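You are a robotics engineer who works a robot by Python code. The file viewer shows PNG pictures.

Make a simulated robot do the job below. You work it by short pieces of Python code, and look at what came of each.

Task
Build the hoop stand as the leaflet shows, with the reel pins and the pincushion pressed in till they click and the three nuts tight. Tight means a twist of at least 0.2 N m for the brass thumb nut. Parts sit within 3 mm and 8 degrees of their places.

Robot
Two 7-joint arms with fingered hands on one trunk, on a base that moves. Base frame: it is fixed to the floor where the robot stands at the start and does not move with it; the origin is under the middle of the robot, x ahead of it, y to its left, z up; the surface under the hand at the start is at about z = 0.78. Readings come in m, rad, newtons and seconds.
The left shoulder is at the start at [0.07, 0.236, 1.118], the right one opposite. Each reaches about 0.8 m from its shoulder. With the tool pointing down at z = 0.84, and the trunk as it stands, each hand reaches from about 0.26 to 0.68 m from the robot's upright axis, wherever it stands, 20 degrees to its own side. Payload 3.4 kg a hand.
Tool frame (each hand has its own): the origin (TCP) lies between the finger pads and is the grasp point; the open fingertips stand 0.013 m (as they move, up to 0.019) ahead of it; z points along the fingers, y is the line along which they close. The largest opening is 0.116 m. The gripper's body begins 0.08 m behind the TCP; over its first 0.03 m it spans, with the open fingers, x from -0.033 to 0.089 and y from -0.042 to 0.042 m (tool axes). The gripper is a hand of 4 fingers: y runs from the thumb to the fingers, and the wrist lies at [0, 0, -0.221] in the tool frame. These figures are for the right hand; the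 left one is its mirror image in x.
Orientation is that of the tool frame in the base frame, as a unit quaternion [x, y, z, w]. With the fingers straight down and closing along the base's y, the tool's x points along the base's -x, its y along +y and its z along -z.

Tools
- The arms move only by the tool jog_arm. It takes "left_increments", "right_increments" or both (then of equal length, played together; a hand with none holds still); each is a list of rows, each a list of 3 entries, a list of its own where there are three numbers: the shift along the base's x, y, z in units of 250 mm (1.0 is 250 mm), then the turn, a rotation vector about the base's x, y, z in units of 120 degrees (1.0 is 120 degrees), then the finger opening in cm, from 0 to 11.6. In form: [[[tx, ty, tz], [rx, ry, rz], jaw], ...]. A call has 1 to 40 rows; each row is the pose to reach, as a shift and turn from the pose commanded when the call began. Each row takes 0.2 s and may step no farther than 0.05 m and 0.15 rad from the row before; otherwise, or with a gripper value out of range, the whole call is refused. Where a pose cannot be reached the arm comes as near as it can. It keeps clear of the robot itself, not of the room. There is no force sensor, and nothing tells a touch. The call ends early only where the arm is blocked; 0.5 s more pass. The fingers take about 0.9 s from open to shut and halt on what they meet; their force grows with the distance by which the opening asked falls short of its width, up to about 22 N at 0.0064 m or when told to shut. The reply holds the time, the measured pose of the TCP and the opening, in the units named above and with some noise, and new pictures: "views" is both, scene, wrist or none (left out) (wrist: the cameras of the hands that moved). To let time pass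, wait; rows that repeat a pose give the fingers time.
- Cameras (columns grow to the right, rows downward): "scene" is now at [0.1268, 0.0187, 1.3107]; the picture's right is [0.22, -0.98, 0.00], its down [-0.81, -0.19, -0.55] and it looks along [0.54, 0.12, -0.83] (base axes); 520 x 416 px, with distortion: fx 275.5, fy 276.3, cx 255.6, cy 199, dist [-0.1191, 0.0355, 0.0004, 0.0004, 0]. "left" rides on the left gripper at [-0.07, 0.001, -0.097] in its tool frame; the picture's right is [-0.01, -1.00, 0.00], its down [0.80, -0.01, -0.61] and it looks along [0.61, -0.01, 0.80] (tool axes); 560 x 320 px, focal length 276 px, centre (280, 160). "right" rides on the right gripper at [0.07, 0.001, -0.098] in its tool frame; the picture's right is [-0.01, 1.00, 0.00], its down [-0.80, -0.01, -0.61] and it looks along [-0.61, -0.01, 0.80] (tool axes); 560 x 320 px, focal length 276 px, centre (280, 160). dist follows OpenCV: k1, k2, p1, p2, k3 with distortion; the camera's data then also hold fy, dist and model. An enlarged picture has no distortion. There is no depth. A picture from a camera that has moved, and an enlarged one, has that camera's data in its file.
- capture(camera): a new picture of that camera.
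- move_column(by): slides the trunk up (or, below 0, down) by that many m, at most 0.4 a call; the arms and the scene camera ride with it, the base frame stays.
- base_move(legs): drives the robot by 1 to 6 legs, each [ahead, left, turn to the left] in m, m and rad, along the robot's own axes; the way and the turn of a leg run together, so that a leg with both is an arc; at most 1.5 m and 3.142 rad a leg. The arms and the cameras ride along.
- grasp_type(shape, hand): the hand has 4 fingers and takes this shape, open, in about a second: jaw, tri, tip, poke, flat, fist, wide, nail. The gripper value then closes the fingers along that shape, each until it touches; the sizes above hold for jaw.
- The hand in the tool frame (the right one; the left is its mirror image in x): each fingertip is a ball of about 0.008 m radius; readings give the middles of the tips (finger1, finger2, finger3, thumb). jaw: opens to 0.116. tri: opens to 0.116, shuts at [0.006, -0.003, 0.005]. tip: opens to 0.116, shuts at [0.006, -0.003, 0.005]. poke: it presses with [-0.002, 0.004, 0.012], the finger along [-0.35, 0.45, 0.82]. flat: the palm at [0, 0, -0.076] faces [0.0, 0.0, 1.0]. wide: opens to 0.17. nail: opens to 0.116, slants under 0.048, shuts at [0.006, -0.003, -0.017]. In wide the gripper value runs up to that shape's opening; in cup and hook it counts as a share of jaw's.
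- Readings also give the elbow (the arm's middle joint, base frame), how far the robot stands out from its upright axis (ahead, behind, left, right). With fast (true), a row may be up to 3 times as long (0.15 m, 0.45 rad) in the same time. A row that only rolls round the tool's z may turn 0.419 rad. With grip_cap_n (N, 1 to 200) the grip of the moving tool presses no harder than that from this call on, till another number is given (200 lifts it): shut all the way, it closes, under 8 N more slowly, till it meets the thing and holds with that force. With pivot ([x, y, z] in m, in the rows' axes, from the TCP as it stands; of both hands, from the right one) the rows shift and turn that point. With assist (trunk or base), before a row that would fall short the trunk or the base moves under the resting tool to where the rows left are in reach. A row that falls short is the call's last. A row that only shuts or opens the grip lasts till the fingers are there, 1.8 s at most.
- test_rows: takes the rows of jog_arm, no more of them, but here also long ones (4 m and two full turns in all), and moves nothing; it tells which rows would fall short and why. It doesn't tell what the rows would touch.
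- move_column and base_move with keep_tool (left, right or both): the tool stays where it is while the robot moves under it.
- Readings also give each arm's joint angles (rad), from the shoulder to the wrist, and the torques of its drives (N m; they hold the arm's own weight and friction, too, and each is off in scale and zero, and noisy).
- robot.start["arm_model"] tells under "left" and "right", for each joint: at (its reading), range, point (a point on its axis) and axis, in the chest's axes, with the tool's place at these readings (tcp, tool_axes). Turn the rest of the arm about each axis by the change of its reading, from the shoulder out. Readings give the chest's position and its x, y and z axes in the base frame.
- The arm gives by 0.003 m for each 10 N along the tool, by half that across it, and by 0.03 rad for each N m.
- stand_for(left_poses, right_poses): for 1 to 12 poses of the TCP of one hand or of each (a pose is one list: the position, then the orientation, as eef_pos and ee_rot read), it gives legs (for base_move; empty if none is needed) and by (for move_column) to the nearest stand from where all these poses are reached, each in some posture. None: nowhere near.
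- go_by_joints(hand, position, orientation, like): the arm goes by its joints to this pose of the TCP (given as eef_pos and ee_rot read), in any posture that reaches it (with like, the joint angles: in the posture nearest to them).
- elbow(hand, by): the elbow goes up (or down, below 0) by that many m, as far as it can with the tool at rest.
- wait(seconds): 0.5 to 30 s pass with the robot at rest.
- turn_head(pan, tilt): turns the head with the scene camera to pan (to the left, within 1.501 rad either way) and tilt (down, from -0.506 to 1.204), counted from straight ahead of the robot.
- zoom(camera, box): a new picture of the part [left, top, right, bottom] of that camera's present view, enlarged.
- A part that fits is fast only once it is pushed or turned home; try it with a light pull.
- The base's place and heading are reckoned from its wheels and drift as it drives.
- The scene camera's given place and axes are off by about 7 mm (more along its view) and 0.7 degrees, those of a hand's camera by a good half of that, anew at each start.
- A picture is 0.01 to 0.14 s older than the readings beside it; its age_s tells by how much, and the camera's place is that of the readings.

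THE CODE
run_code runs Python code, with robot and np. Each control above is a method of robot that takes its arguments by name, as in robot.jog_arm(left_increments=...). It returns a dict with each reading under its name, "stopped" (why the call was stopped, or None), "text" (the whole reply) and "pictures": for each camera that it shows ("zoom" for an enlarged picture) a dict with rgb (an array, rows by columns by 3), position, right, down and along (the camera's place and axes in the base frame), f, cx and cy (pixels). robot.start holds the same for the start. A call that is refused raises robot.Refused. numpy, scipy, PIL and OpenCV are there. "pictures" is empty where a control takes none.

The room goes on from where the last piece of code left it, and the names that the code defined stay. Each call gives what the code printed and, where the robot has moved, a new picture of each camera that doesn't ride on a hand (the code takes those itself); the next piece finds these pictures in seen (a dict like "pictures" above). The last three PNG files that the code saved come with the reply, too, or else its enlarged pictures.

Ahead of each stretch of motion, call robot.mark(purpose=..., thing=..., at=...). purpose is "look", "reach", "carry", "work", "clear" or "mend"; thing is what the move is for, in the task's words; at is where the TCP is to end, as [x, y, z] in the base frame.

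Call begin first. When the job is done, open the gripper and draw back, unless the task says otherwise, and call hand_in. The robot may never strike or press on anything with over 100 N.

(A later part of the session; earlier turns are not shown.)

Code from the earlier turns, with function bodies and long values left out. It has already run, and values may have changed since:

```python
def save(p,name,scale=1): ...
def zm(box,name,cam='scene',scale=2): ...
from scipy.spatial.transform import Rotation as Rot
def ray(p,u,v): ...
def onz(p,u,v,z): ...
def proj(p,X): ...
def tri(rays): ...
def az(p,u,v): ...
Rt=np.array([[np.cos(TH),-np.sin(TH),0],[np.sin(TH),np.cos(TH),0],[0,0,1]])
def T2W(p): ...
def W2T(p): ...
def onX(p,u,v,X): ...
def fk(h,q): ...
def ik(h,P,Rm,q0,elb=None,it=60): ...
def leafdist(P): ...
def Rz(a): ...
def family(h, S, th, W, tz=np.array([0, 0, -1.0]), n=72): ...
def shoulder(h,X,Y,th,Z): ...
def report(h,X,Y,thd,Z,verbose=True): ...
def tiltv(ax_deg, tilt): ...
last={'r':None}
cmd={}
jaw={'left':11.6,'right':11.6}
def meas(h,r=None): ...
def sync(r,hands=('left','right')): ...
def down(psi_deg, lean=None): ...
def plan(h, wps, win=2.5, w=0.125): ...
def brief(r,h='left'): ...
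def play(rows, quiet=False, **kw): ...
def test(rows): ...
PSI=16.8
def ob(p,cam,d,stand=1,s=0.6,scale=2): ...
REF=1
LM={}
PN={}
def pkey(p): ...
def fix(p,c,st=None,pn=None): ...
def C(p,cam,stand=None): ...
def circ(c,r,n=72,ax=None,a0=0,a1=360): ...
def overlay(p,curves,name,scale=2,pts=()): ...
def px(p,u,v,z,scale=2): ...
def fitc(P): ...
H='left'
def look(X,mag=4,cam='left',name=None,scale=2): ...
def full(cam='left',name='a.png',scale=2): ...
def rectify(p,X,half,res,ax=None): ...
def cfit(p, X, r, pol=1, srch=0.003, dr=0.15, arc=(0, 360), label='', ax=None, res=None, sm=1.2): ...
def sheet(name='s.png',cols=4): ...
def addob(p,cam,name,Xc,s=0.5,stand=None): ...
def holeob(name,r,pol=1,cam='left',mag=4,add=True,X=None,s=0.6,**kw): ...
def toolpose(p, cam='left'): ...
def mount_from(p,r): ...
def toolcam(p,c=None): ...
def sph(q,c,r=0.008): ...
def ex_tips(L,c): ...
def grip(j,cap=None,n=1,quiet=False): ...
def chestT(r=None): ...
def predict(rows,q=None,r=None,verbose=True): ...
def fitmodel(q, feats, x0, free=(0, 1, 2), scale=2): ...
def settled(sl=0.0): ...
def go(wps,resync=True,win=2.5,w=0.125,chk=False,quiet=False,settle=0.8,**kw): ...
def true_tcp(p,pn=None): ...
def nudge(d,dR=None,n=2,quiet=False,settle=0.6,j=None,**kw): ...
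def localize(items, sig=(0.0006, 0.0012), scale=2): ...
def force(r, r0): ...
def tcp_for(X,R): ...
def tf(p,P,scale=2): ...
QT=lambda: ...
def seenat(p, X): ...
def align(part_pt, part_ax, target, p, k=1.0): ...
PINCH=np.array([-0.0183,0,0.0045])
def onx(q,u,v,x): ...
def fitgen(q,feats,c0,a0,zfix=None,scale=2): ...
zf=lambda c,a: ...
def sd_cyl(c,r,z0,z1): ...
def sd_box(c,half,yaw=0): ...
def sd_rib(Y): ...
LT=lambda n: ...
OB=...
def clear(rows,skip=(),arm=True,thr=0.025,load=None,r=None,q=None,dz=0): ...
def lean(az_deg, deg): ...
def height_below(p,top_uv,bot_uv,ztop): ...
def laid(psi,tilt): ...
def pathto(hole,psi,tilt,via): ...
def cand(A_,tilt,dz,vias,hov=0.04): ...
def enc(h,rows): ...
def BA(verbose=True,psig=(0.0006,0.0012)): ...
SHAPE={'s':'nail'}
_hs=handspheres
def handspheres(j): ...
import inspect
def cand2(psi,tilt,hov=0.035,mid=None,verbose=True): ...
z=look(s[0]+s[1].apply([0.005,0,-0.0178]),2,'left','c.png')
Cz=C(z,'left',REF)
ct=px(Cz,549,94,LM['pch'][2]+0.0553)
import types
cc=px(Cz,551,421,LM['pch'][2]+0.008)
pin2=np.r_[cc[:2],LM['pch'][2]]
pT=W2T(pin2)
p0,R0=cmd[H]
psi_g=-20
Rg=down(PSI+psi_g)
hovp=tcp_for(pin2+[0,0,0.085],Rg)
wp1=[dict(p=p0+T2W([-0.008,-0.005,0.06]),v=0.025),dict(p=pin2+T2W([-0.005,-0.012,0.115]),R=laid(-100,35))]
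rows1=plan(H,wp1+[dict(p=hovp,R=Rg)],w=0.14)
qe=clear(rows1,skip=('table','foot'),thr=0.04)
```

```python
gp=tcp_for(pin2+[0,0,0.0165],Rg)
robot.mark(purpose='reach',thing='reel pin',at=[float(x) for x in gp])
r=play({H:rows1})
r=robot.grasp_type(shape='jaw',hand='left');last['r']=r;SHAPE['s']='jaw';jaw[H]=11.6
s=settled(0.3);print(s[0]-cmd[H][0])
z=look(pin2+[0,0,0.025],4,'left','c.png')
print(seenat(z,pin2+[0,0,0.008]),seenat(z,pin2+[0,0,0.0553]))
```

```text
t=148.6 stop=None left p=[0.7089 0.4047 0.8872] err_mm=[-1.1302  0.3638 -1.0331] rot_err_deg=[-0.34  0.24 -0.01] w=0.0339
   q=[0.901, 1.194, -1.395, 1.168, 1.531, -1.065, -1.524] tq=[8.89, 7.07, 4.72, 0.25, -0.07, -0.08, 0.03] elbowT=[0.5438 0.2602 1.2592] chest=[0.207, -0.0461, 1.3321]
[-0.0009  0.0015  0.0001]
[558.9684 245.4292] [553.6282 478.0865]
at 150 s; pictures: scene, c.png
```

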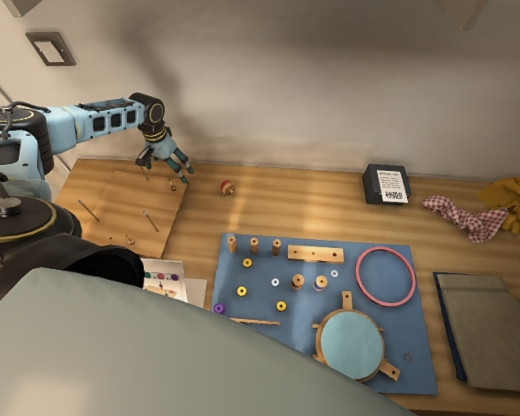

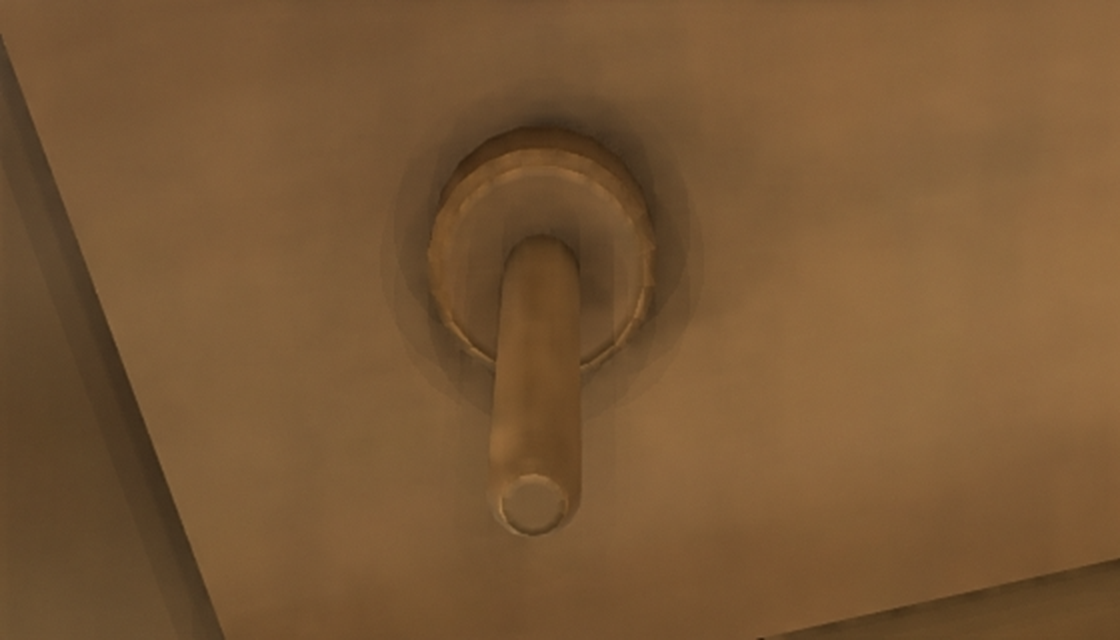

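```python
Cz=C(z,'left',REF)
a1=px(Cz,542,266,pin2[2]+0.008);a2=px(Cz,534,505,pin2[2]+0.0553);print((a1-pin2)*1000,(a2-pin2)*1000)
tp,tR=true_tcp(z)
pin2b=np.r_[(a1[:2]+a2[:2])/2,pin2[2]]
# where the TCP must go relative to the present true pose
d=pin2b+[0,0,0.0165]-tR.apply(PINCH)-tp;print(d)
p0,R0=cmd[H]
rows=plan(H,[dict(p=p0+d*[1,1,0.35],j=3.5,v=0.02),dict(p=p0+d+[0,0,0.010],j=2.4,v=0.018)])
r=play({H:rows},grip_cap_n=8);s=settled(0.6)
z=look(pin2b+[0,0,0.025],2.5,'left','c.png')
print(seenat(z,pin2b+[0,0,0.008]),seenat(z,pin2b+[0,0,0.0553]),r['left_fingertips'])
```

```text
[ 1.5085 -1.4222  8.    ] [ 1.6658 -1.3106 55.3   ]
[ 0.0025 -0.0029 -0.0687]
t=151.7 stop=None left p=[0.7126 0.4013 0.8295] err_mm=[ 0.0475 -0.1652 -0.0597] rot_err_deg=[-0.23  0.01 -0.01] w=0.0247
   q=[0.86, 1.038, -1.463, 0.946, 1.588, -0.949, -1.604] tq=[8.49, 6.1, 3.83, -0.25, -0.07, 0.06, 0.02] elbowT=[0.5513 0.229  1.225 ] chest=[0.2055, -0.0458, 1.3302]
[560.3592 237.13  ] [561.9047 538.6586] [[-0.0182, 0.0202, 0.0042], [0.0185, 0.0201, 0.004], [0.0195, -0.0188, 0.0035], [-0.0192, -0.0192, 0.004]]
at 152 s; pictures: scene, c.png
```

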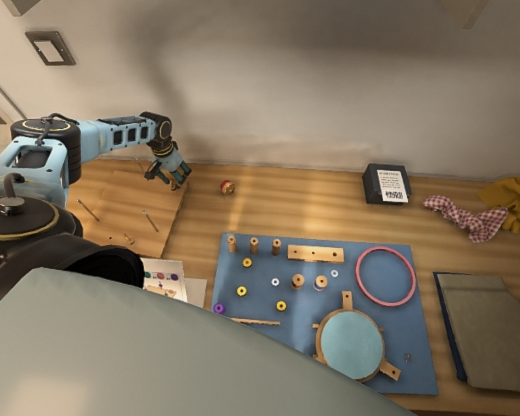

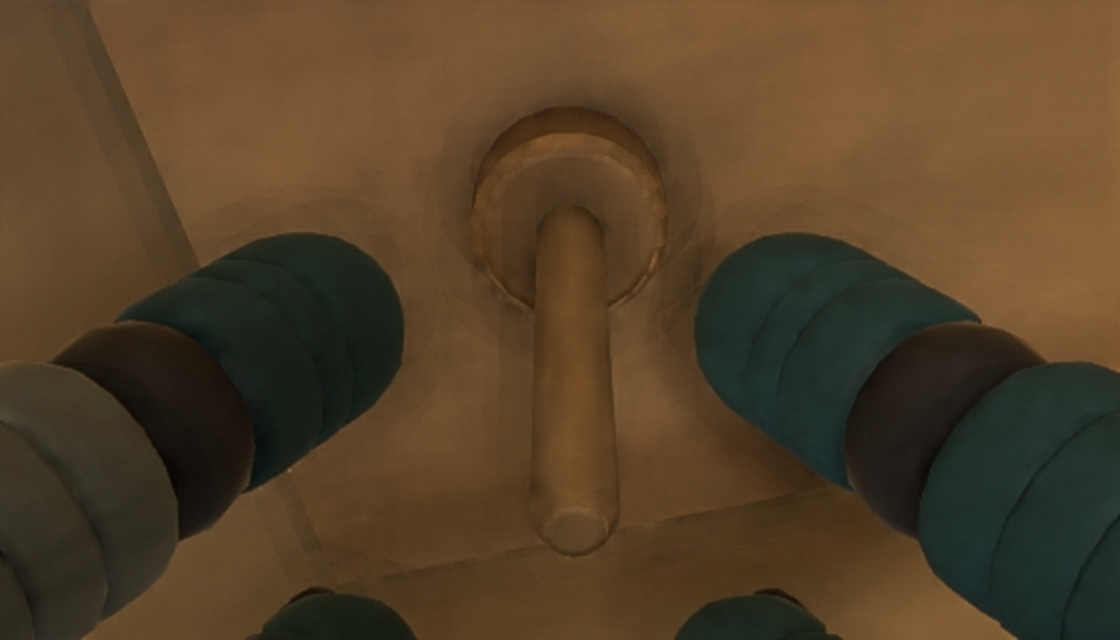

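```python
tp,tR=localize([(z,pin2b+[0,0,0.008],(569,226)),(z,pin2b+[0,0,0.0553],(575,530))])
print('pin collar top in tool',tR.inv().apply(pin2b+[0,0,0.008]-tp)*1000)
q=toolcam(z);print([(proj(q,np.array(t))+.5)*2-.5 for t in (r['left_fingertips'][0],r['left_fingertips'][3],PINCH)])
overlay(q,[sph(q,np.array(r['left_fingertips'][0])),sph(q,np.array(r['left_fingertips'][3]))],'b.png')
```

```text
pose error mm/mrad [ 0.75 -0.81 -0.1  -0.22 -0.63 -0.16] res [ 0.1  1.2 -0.3 -0.7]
pin collar top in tool [-18.9912  -0.872   23.0647]
[array([310.04  , 331.8496]), array([800.3614, 323.0115]), array([560.8859, 329.6612])]
at 152 s; pictures: b.png
```

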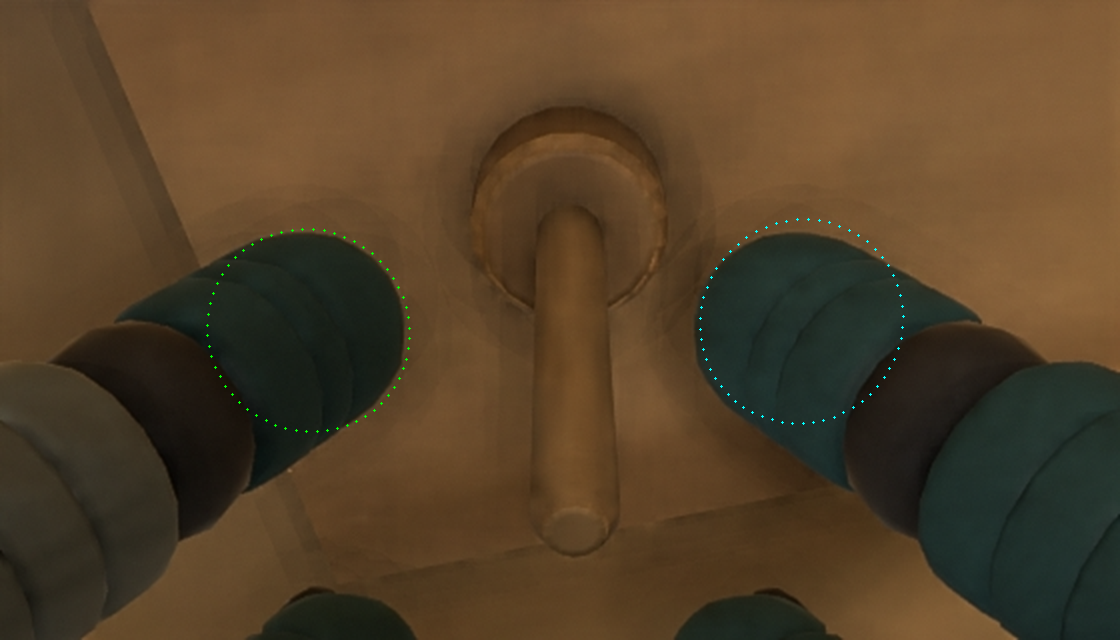

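```python
d=tR.apply([-0.0007,-0.0016,0.0098])
r=nudge(d,n=2,j=1.4)
z=look(pin2b+[0,0,0.025],2.5,'left','a.png')
r=grip(0,cap=3)
z=look(pin2b+[0,0,0.025],2.5,'left','c.png')
```

```text
t=152.7 stop=None left p=[0.71   0.4029 0.8197] err_mm=[-1.9547 -0.1592 -0.052 ] rot_err_deg=[-0.23  0.01 -0.01] w=0.0149
   q=[0.843, 1.011, -1.456, 0.899, 1.6, -0.935, -1.63] tq=[9.16, 6.98, 3.44, -0.07, -0.08, 0.02, 0.02] elbowT=[0.551  0.2256 1.2212] chest=[0.2054, -0.0458, 1.3302]
   settled [0.7105 0.4037 0.8203] err_mm [-1.44  0.68  0.52] [-0.27 -0.02 -0.01]
t=153.7 stop=None left p=[0.7106 0.4028 0.8206] err_mm=[-1.3547 -0.2592  0.848 ] rot_err_deg=[-0.23  0.12 -0.01] w=0.0026
   q=[0.845, 1.012, -1.456, 0.901, 1.599, -0.937, -1.628] tq=[8.55, 6.66, 3.07, -0.4, -0.06, -0.07, -0.03] elbowT=[0.5563 0.2273 1.2224] chest=[0.2051, -0.0461, 1.3302]
   tips [[-0.0191, 0.009, 0.0048], [0.0186, 0.0073, 0.0053], [0.0189, -0.0071, 0.0041], [-0.0194, -0.0101, 0.0037]]
at 154 s; pictures: scene, a.png, c.png
```

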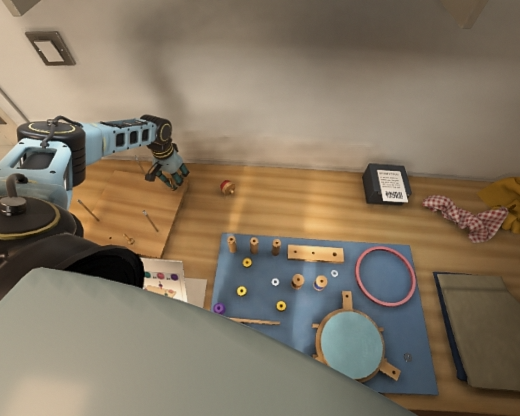

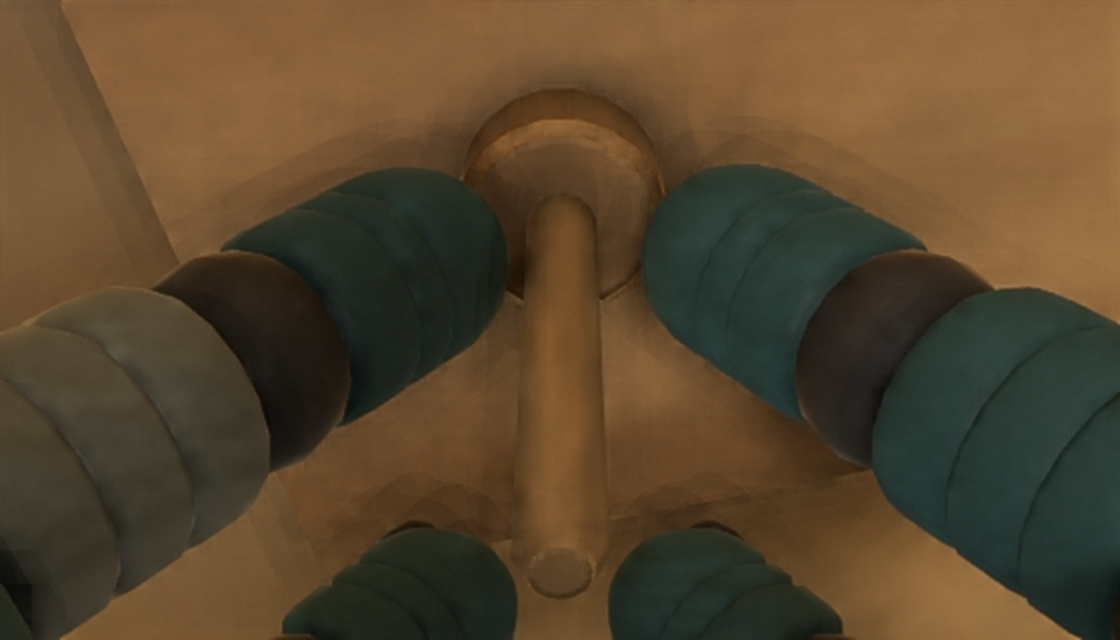

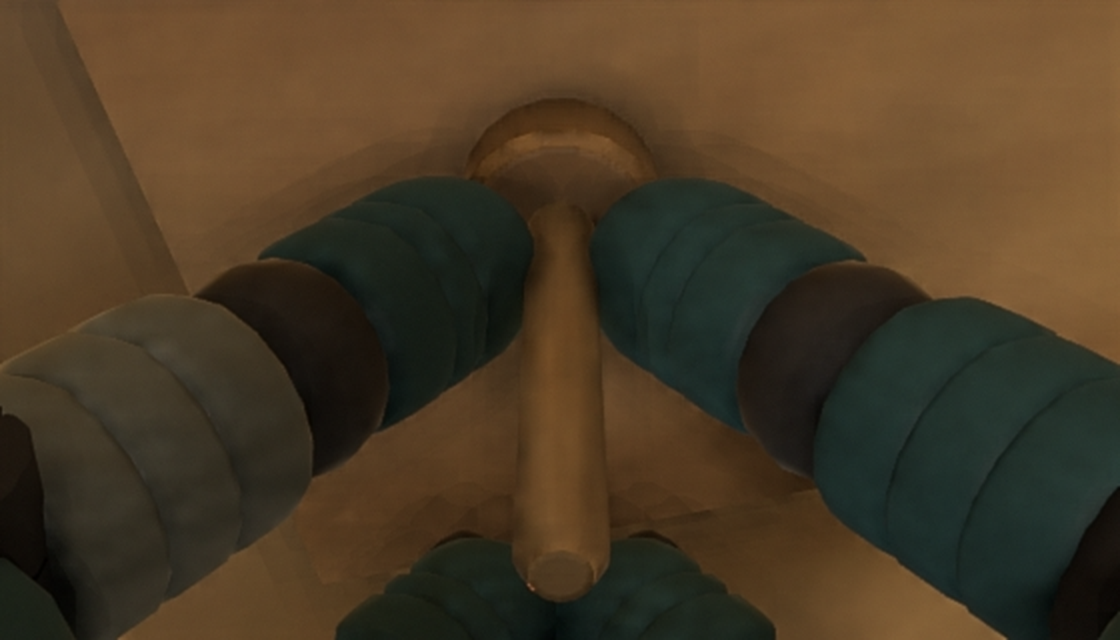

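```python
zg=z
q=toolcam(z)
tp,tR=localize([(z,pin2b+[0,0,0.008],(562,223)),(z,pin2b+[0,0,0.0553],(560,575))])
ctop=tR.inv().apply(pin2b+[0,0,0.008]-tp);stop=tR.inv().apply(pin2b+[0,0,0.0553]-tp);print(ctop*1000,stop*1000)
VLOAD=np.array([np.r_[ctop+[0,0,0.004],0.009],np.r_[ctop+[0,0,0.017],0.003]])
p0,R0=cmd[H]
for psi in (45,30,60):
    Rh=down(PSI+psi)
    seat=LM['hL']+[0,0,0.008]-Rh.apply(ctop)
    wp=[dict(p=p0+[0,0,0.028],v=0.012),dict(p=T2W([0.73,0.265,0.875]),R=down(PSI+20),v=0.03),dict(p=T2W([0.655,0.32,0.885]),R=Rh,v=0.03),dict(p=seat+[0,0,0.055],v=0.025),dict(p=seat+[0,0,0.028],v=0.015)]
    rows=plan(H,wp,w=0.12);print(psi,W2T(seat))
    qe=clear(rows,skip=('table','pin2'),load=VLOAD,thr=0.035)
    clear([(seat,Rh,0),(seat,Rh,2.4)],skip=('table','pin2'),q=qe,thr=0.035)
print(test({H:rows}))
```

```text
pose error mm/mrad [ 0.15 -0.05 -0.67 -0.15 -0.32 -0.01] res [-0.3  1.2  0.2 -0.9]
[-18.0965   0.326   14.0956] [-18.0364   0.5685 -33.2038]
45 [0.606  0.3537 0.8208]
19 rows; plate -10mm(load,0), rodL 21mm(f1-1,13), rodF 21mm(f1-1,6)
   ik err 0.0 joint margin 0.81 end q [ 0.62  1.69 -1.73  1.51  1.9  -0.5  -0.74] elbow [0.4523 0.3331 1.3328]
2 rows; plate 10mm(f-1-1,0), rodL 21mm(plug,0)
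   ik err 0.0 joint margin 0.8 end q [ 0.61  1.6  -1.77  1.41  1.97 -0.45 -0.79] elbow [0.4646 0.3266 1.311 ]
30 [0.6089 0.3501 0.8208]
18 rows; plate -10mm(load,0), rodL 15mm(f1-1,13), rodF 22mm(f1-1,6)
   ik err 0.0 joint margin 0.82 end q [ 0.62  1.69 -1.72  1.51  1.88 -0.5  -0.98] elbow [0.4533 0.3327 1.3318]
2 rows; plate 10mm(f-1-1,0), rodL 20mm(body,0), pinR 26mm(f-11,1)
   ik err 0.0 joint margin 0.81 end q [ 0.61  1.59 -1.75  1.42  1.94 -0.46 -1.03] elbow [0.4654 0.3261 1.3102]
60 [0.6022 0.3566 0.8208]
21 rows; plate -10mm(load,0), rodF 22mm(f1-1,6), rodL 29mm(f11,20)
   ik err 0.0 joint margin 0.8 end q [ 0.62  1.7  -1.74  1.51  1.91 -0.49 -0.5 ] elbow [0.451  0.3336 1.3341]
2 rows; plate 10mm(f-1-1,0), rodL 23mm(body,0)
   ik err 0.0 joint margin 0.78 end q [ 0.61  1.6  -1.78  1.42  1.98 -0.44 -0.55] elbow [0.4635 0.3272 1.3122]
every row is in reach
left fingertips at the last pose, as now bent (base frame): [[0.477, 0.494, 0.843], [0.484, 0.532, 0.844], [0.47, 0.535, 0.844], [0.459, 0.499, 0.844]]
at 154 s; pictures: scene
```

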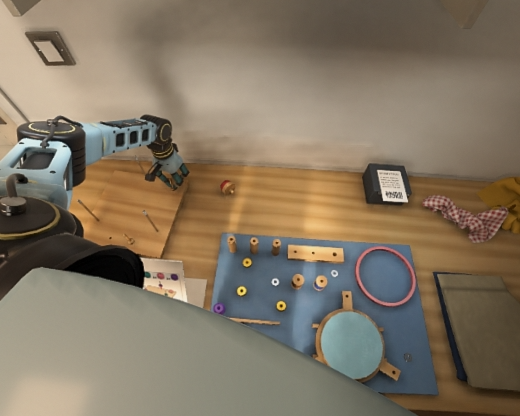

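```python
Rh=down(PSI+45)
seat=LM['hL']+[0,0,0.008]-Rh.apply(ctop)
wp=[dict(p=p0+[0,0,0.028],v=0.012),dict(p=T2W([0.725,0.262,0.875]),R=down(PSI+20),v=0.03),dict(p=T2W([0.65,0.32,0.88]),R=Rh,v=0.03),dict(p=seat+[0,0,0.055],v=0.025),dict(p=seat+[0,0,0.028],v=0.015)]
rows=plan(H,wp,w=0.12)
robot.mark(purpose='carry',thing='reel pin',at=[float(x) for x in seat])
r=play({H:rows});s=settled(0.6);r_free=r
pf=full('left','a.png')
z=look(s[0]+s[1].apply(ctop+[0,0,0.003]),2.5,'left','c.png')
print(seenat(z,LM['hL']),r['left_fingertips'])
```

```text
t=158.1 stop=None left p=[0.4759 0.5131 0.8486] err_mm=[-1.9804 -0.6987 -0.216 ] rot_err_deg=[ 0.2   0.12 -0.11] w=0.0026
   q=[0.552, 1.7, -1.669, 1.527, 1.892, -0.483, -0.73] tq=[1.45, 10.75, 2.45, -0.88, -0.06, 0.07, 0.01] elbowT=[0.4584 0.3336 1.3353] chest=[0.2047, -0.0454, 1.3305]
[534.236  203.0854] [[-0.0194, 0.0075, 0.005], [0.0186, 0.0073, 0.0053], [0.0193, -0.007, 0.0045], [-0.0196, -0.0102, 0.0048]]
at 158 s; pictures: scene, a.png, c.png
```

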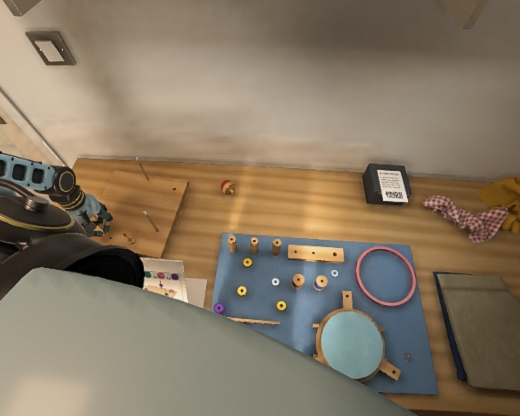

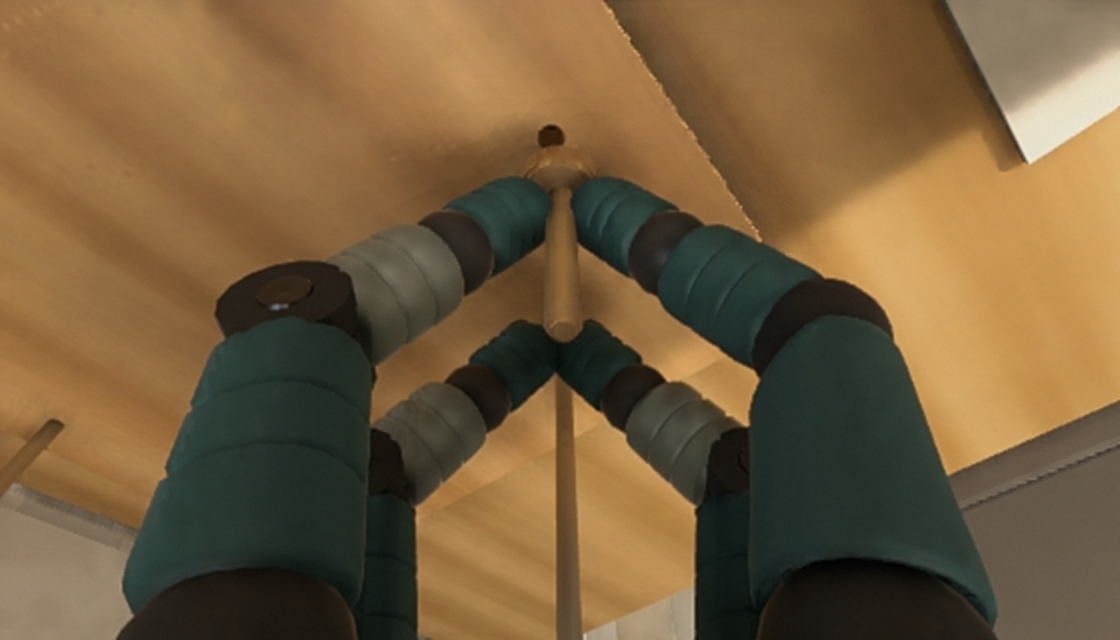

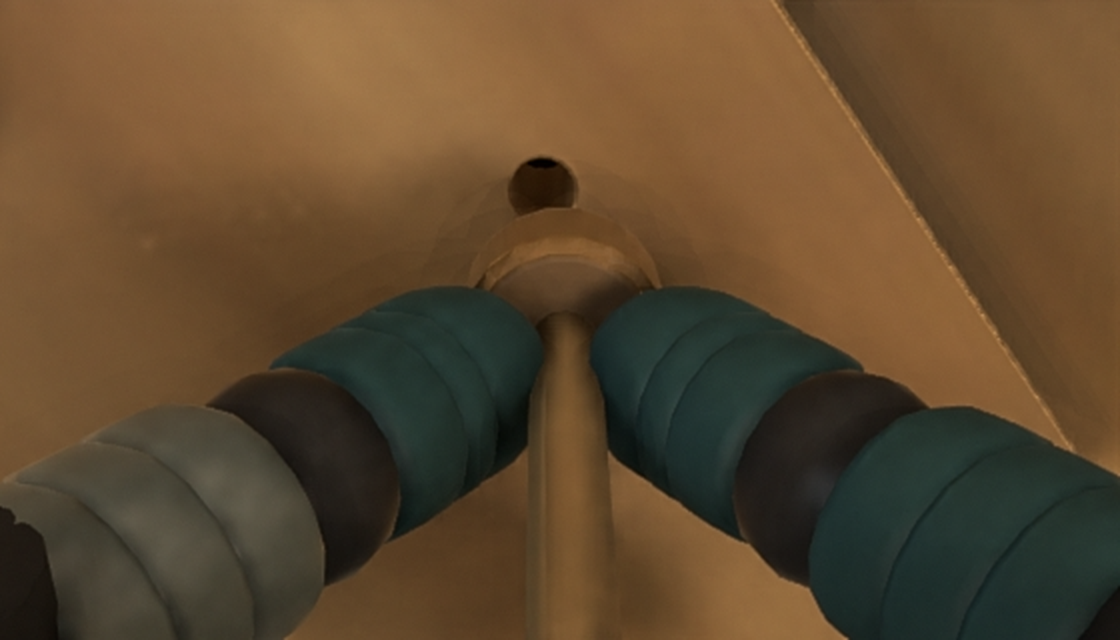

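```python
zz=look(s[0]+s[1].apply(ctop+[0,0,-0.022]),2.5,'left',None)
for nm,pp in (('a.png',zg),('b.png',zz)):
    q=toolcam(pp);ax=(stop-ctop)/np.linalg.norm(stop-ctop)
    overlay(q,[circ(ctop,0.0078,ax=ax),circ(ctop-ax*0.008,0.0086,ax=ax),circ(stop,0.0019,ax=ax)],nm)
print(seenat(zz,LM['hL']))
```

```text
[534.236   58.0854]
at 158 s; pictures: a.png, b.png
```

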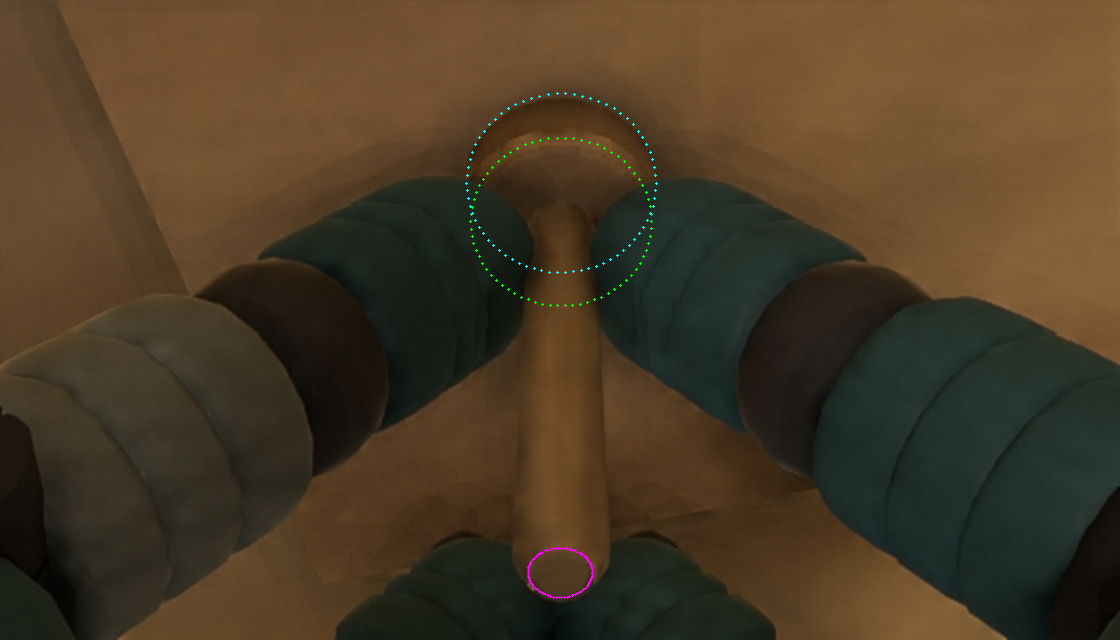

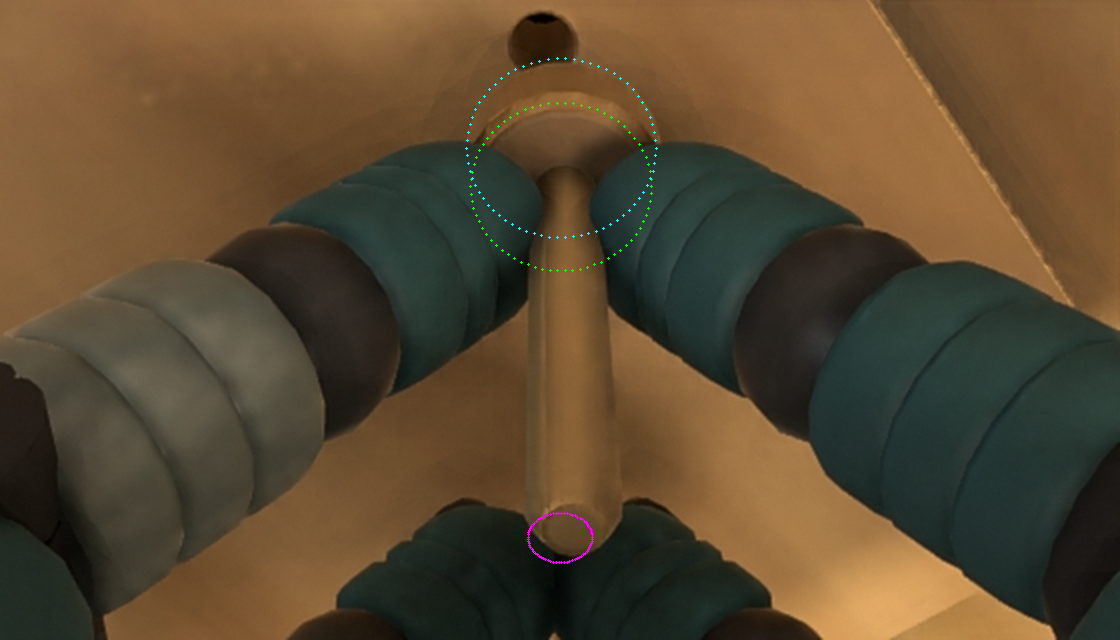

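```python
q=toolcam(zz)
ctop=px(q,566,188,ctop[2]);stop=px(q,573,529,stop[2]);ax=(ctop-stop)/np.linalg.norm(ctop-stop);print(ctop*1000,stop*1000,ax)
peg=ctop+ax*0.020
c=holeob('hL',0.0035,1,add=False,mag=6,arc=(110,340))
tp,tR=localize([(z,LM['hL'],(543.5,189.5))])
print('peg tip off',(tp+tR.apply(peg)-LM['hL'])*1000)
d,dR=align(peg,ax,LM['hL']+[0,0,0.003],z);print(d,np.degrees(dR))
```

```text
[-18.3144  -0.0721  14.0956] [-18.7393  -0.1716 -33.2038] [0.009  0.0021 1.    ]
hL [0.4682 0.497  0.7987] d_mm [-1.3717 -0.7284  0.    ] r 3.54 s 0.86
pose error mm/mrad [ 1.23  0.56  0.39  0.4  -0.77 -0.17] res [-0.5  0.7]
peg tip off [-2.1977  0.6046 16.7471]
[ 0.0024 -0.0003 -0.0139] [-0.457   0.3129  0.    ]
at 158 s; pictures: 499_zoom.png
```

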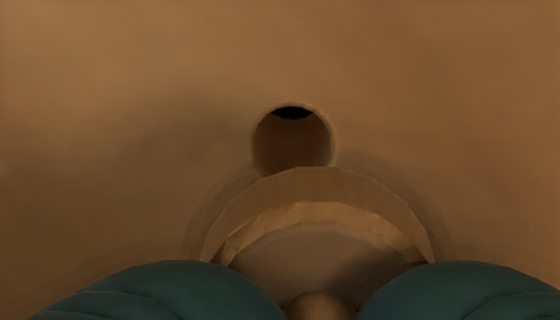

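```python
p0,R0=cmd[H];Rn=Rot.from_rotvec(dR)*R0
d=d+[0,0,0.002]
rows=[(p0+d*[0.8,0.8,0.35],Rn,0),(p0+d*[1,1,0.75],Rn,0),(p0+d,Rn,0)]
r=play({H:rows});s=settled(0.7)
z=look(LM['hL'],6,'left','c.png')
overlay(C(z,'left',REF),[circ(LM['hL'],0.0035)],'c.png');print(seenat(z,LM['hL']))
```

```text
t=159.1 stop=None left p=[0.4807 0.513  0.8373] err_mm=[ 0.4362 -0.4654  0.4068] rot_err_deg=[ 0.08 -0.14 -0.11] w=0.0014
   q=[0.55, 1.656, -1.682, 1.478, 1.939, -0.473, -0.77] tq=[1.7, 10.32, 2.68, -1.56, -0.06, 0.04, 0.04] elbowT=[0.4576 0.3307 1.3261] chest=[0.2048, -0.0453, 1.3305]
[559.5873 319.5642]
at 159 s; pictures: scene, c.png
```

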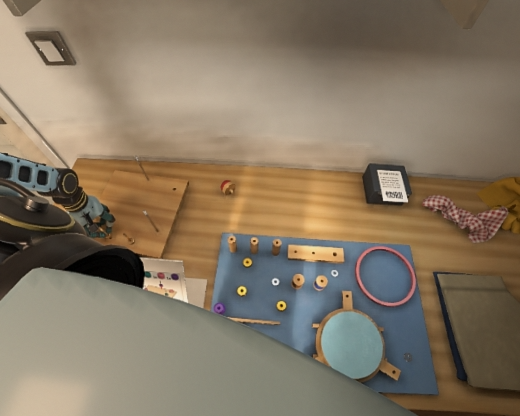

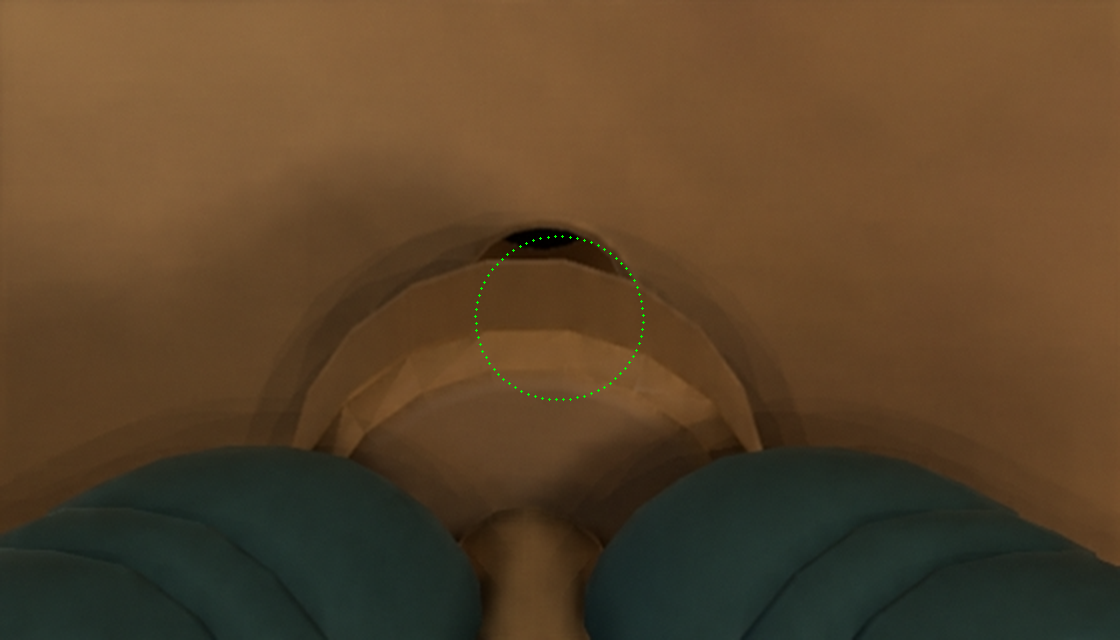

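```python
tp,tR=localize([(z,LM['hL'],(546,308))])
q=toolcam(z)
print('peg tip off (tool axes)',tR.inv().apply(tp+tR.apply(peg)-LM['hL'])*1000)
overlay(q,[circ(ctop,0.0078,ax=ax),circ(ctop+ax*0.008,0.0086,ax=ax),circ(peg,0.003,ax=ax),tR.inv().apply(circ(LM['hL'],0.0035)-tp)],'c.png')
zz=look(s[0]+s[1].apply(ctop+[0,0,-0.022]),2.5,'left',None)
overlay(toolcam(zz),[circ(ctop,0.0078,ax=ax),circ(ctop+ax*0.008,0.0086,ax=ax),circ(stop,0.0019,ax=ax)],'b.png')
```

```text
pose error mm/mrad [-0.27  0.59  0.15  0.35  0.13  0.1 ] res [0.1 0.1]
peg tip off (tool axes) [-0.0707  0.3136 -4.9617]
at 159 s; pictures: c.png, b.png
```

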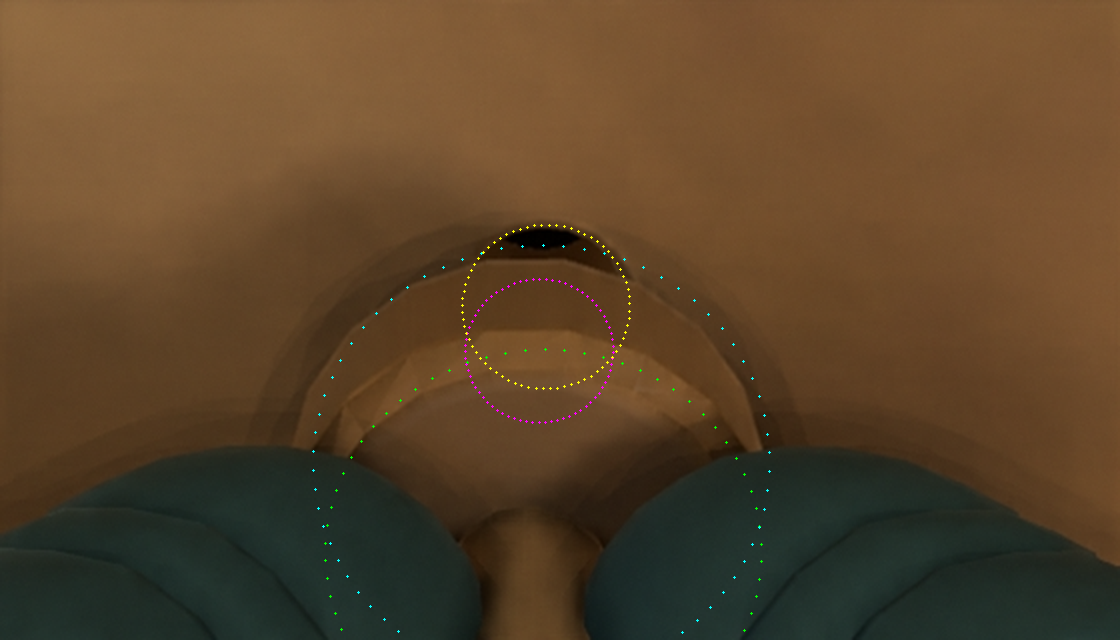

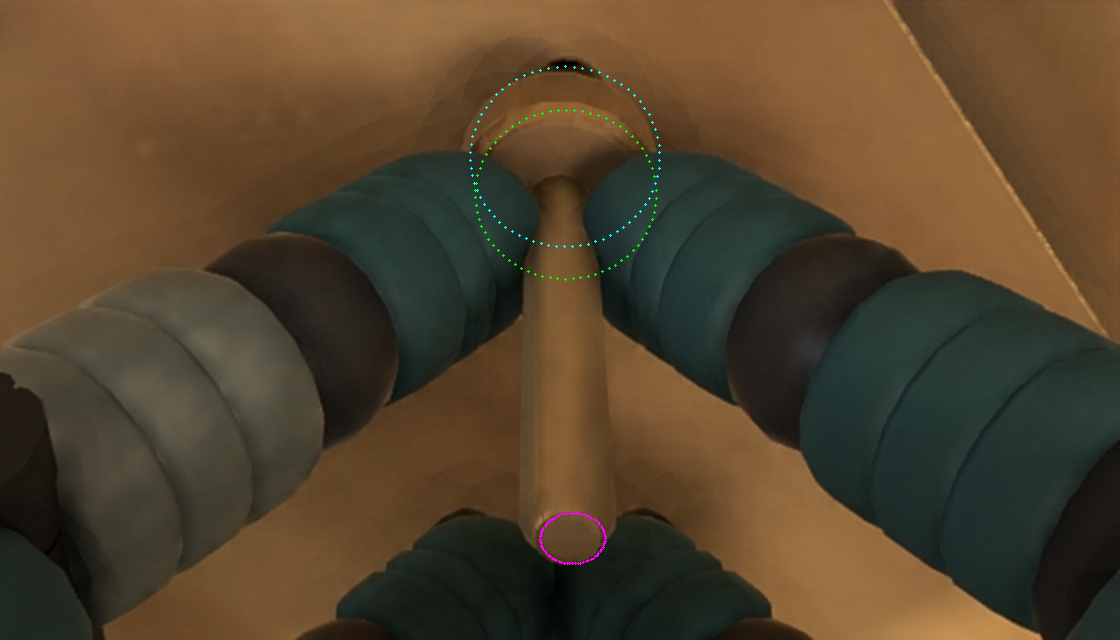

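```python
r_free=last['r']
p0,R0=cmd[H];dl=R0.apply([0,-0.0006,0])
rows=[(p0+dl+[0,0,-0.003],R0,0),(p0+dl+[0,0,-0.0075],R0,0),(p0+dl+[0,0,-0.012],R0,0)]
r=play({H:rows});s=settled(0.6);print(force(r,r_free),r['left_fingertips'])
zz=look(s[0]+s[1].apply(ctop+[0,0,-0.022]),2.5,'left',None)
overlay(toolcam(zz),[circ(ctop,0.0078,ax=ax),circ(ctop+ax*0.008,0.0086,ax=ax),circ(stop,0.0019,ax=ax)],'b.png')
```

```text
t=160.0 stop=None left p=[0.4789 0.5106 0.8269] err_mm=[-0.835  -3.1489  2.0062] rot_err_deg=[ 0.08 -0.14 -0.21] w=0.0013
   q=[0.541, 1.621, -1.693, 1.443, 1.957, -0.456, -0.782] tq=[1.84, 9.23, 2.41, -0.87, -0.03, 0.14, 0.03] elbowT=[0.4633 0.3288 1.3176] chest=[0.2043, -0.0459, 1.3305]
[-0.1076  1.1663  1.5718] [[-0.0192, 0.0079, 0.0046], [0.0186, 0.0073, 0.0053], [0.0193, -0.007, 0.0045], [-0.0195, -0.0082, 0.0039]]
at 160 s; pictures: scene, b.png
```

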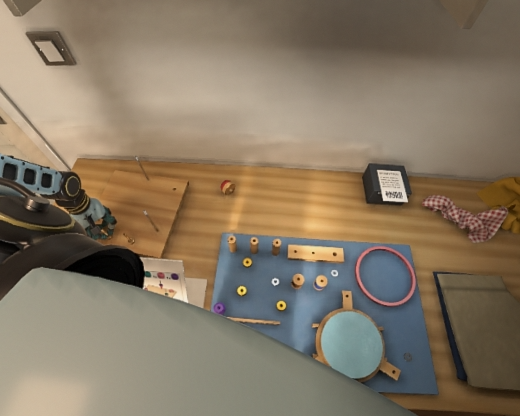

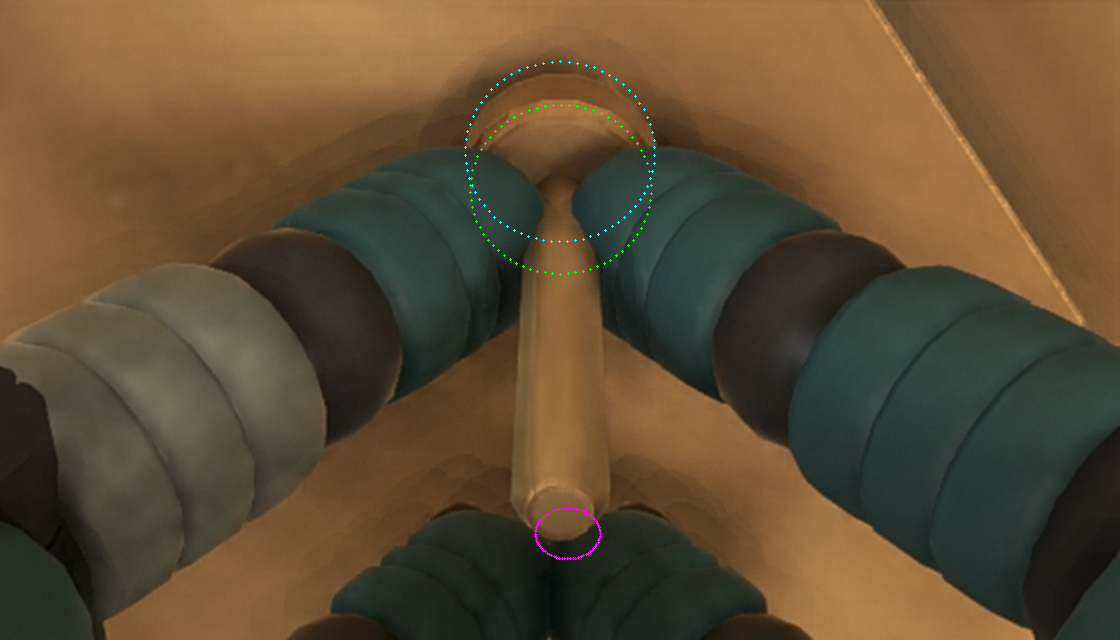

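```python
robot.mark(purpose='work',thing='reel pin',at=[float(x) for x in seat])
p0,R0=cmd[H];dl=R0.apply([-0.0005,0,0])
rows=[(p0+dl+[0,0,-0.003],R0,0),(p0+dl+[0,0,-0.006],R0,0),(p0+dl+[0,0,-0.009],R0,0)]
r=play({H:rows},grip_cap_n=9);s=settled(0.5);print(s[0],force(r,r_free),r['left_fingertips'])
zz=look(s[0]+s[1].apply(ctop+[0,0,-0.022]),2.5,'left',None)
overlay(toolcam(zz),[circ(ctop,0.0078,ax=ax),circ(ctop+ax*0.008,0.0086,ax=ax),circ(stop,0.0019,ax=ax)],'b.png')
zs=look(LM['hL']/2+LM['hR']/2+[0,0,0.02],6,'scene','a.png')
```

```text
t=161.0 stop=None left p=[0.4792 0.5115 0.8205] err_mm=[-0.2988 -1.8083  4.6014] rot_err_deg=[-0.02 -0.2  -0.21] w=0.0007
   q=[0.534, 1.595, -1.698, 1.412, 1.99, -0.449, -0.81] tq=[0.54, 7.72, 1.12, -0.77, 0.01, -0.02, -0.04] elbowT=[0.4654 0.3289 1.3113] chest=[0.2045, -0.0459, 1.3314]
[0.4783 0.5121 0.8213] [0.6702 0.3011 8.2132] [[-0.0194, 0.0063, 0.0038], [0.0191, 0.006, 0.0035], [0.019, -0.0049, 0.0043], [-0.0192, -0.0069, 0.004]]
at 161 s; pictures: scene, b.png, a.png
```

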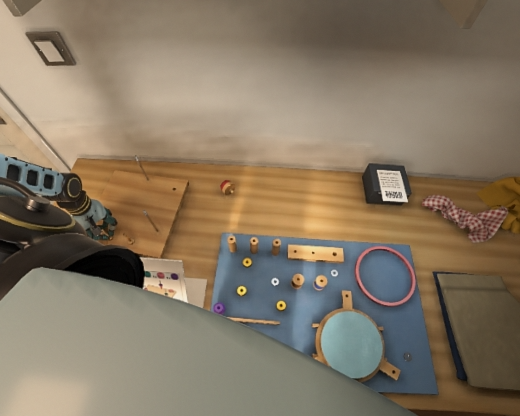

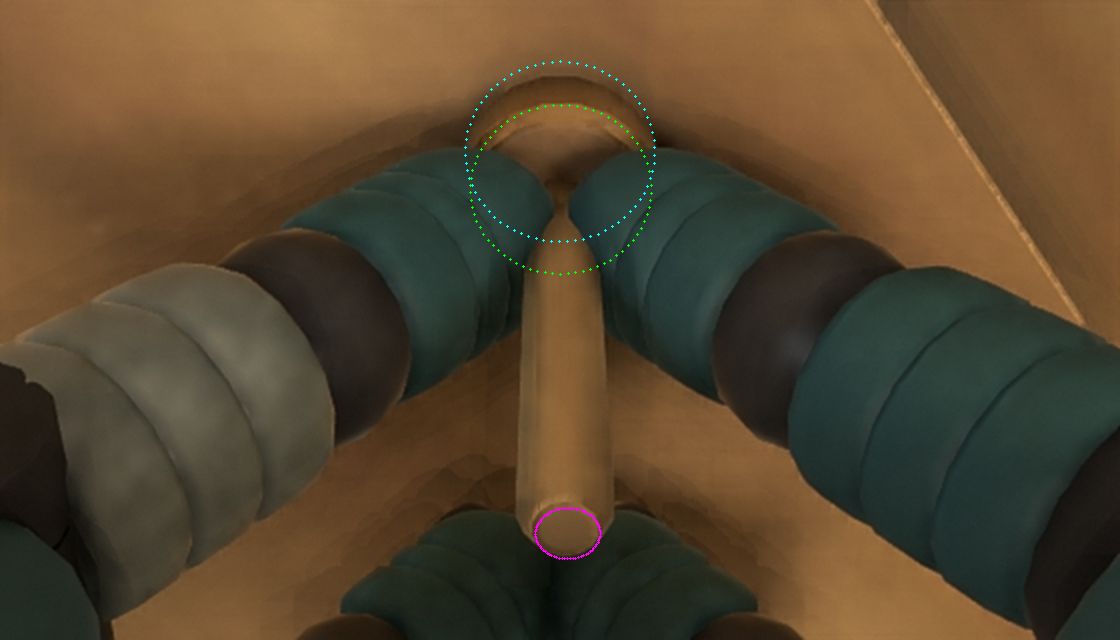

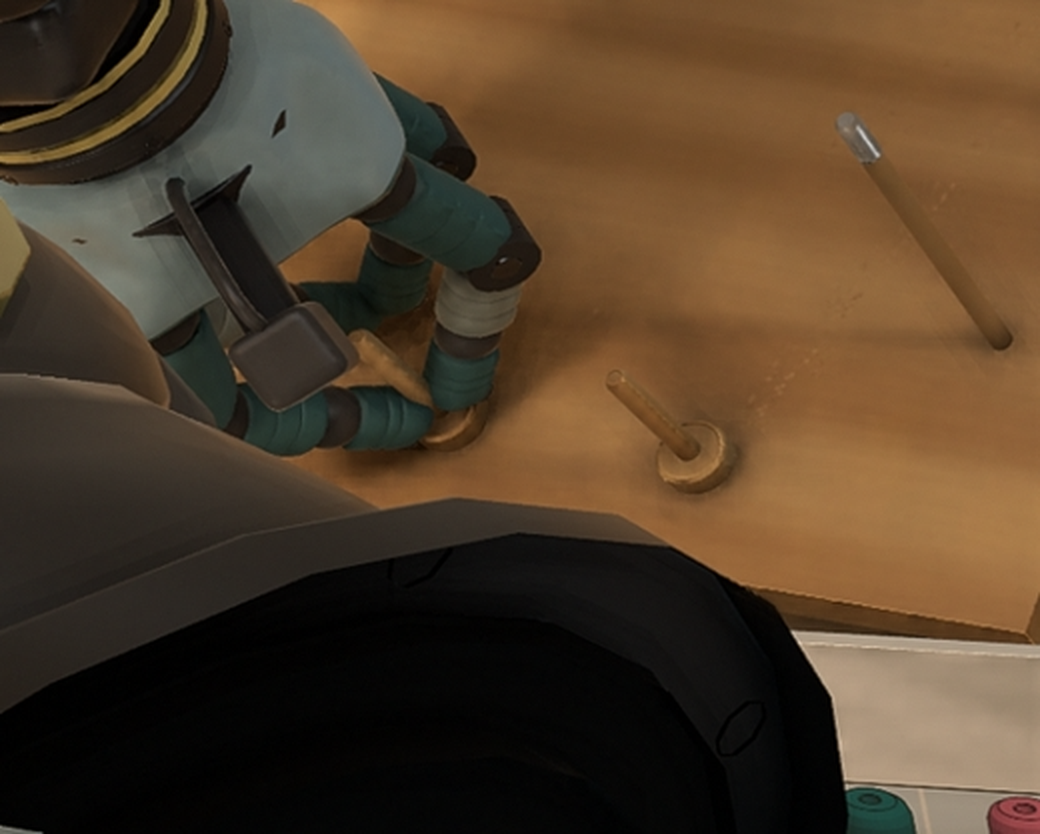

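```python
p0,R0=cmd[H]
rows=[(p0+[0,0,-0.003],R0,0),(p0+[0,0,-0.006],R0,0)]
r=play({H:rows});s=settled(0.5);print(s[0],force(r,r_free),r['left_fingertips'])
zz=look(s[0]+s[1].apply(ctop+[0,0,-0.022]),2.5,'left',None)
overlay(toolcam(zz),[circ(ctop,0.0078,ax=ax),circ(ctop+ax*0.008,0.0086,ax=ax),circ(stop,0.0019,ax=ax)],'b.png')
zs2=look(LM['hL']/2+LM['hR']/2+[0,0,0.02],6,'scene','a.png')
```

```text
t=161.7 stop=None left p=[0.4796 0.5118 0.8199] err_mm=[ 0.1012 -1.5083 10.0014] rot_err_deg=[-0.21 -0.31 -0.2 ] w=0.0013
   q=[0.532, 1.587, -1.698, 1.396, 2.011, -0.45, -0.831] tq=[-0.77, 3.57, -0.44, 0.4, 0.03, -0.19, -0.05] elbowT=[0.469  0.3266 1.3098] chest=[0.2029, -0.0488, 1.3308]
[0.4789 0.5128 0.8181] [ 0.3791  0.6399 20.8785] [[-0.0194, 0.0063, 0.0038], [0.0191, 0.006, 0.0035], [0.019, -0.0049, 0.0043], [-0.0176, -0.0092, 0.0042]]
at 162 s; pictures: scene, b.png, a.png
```

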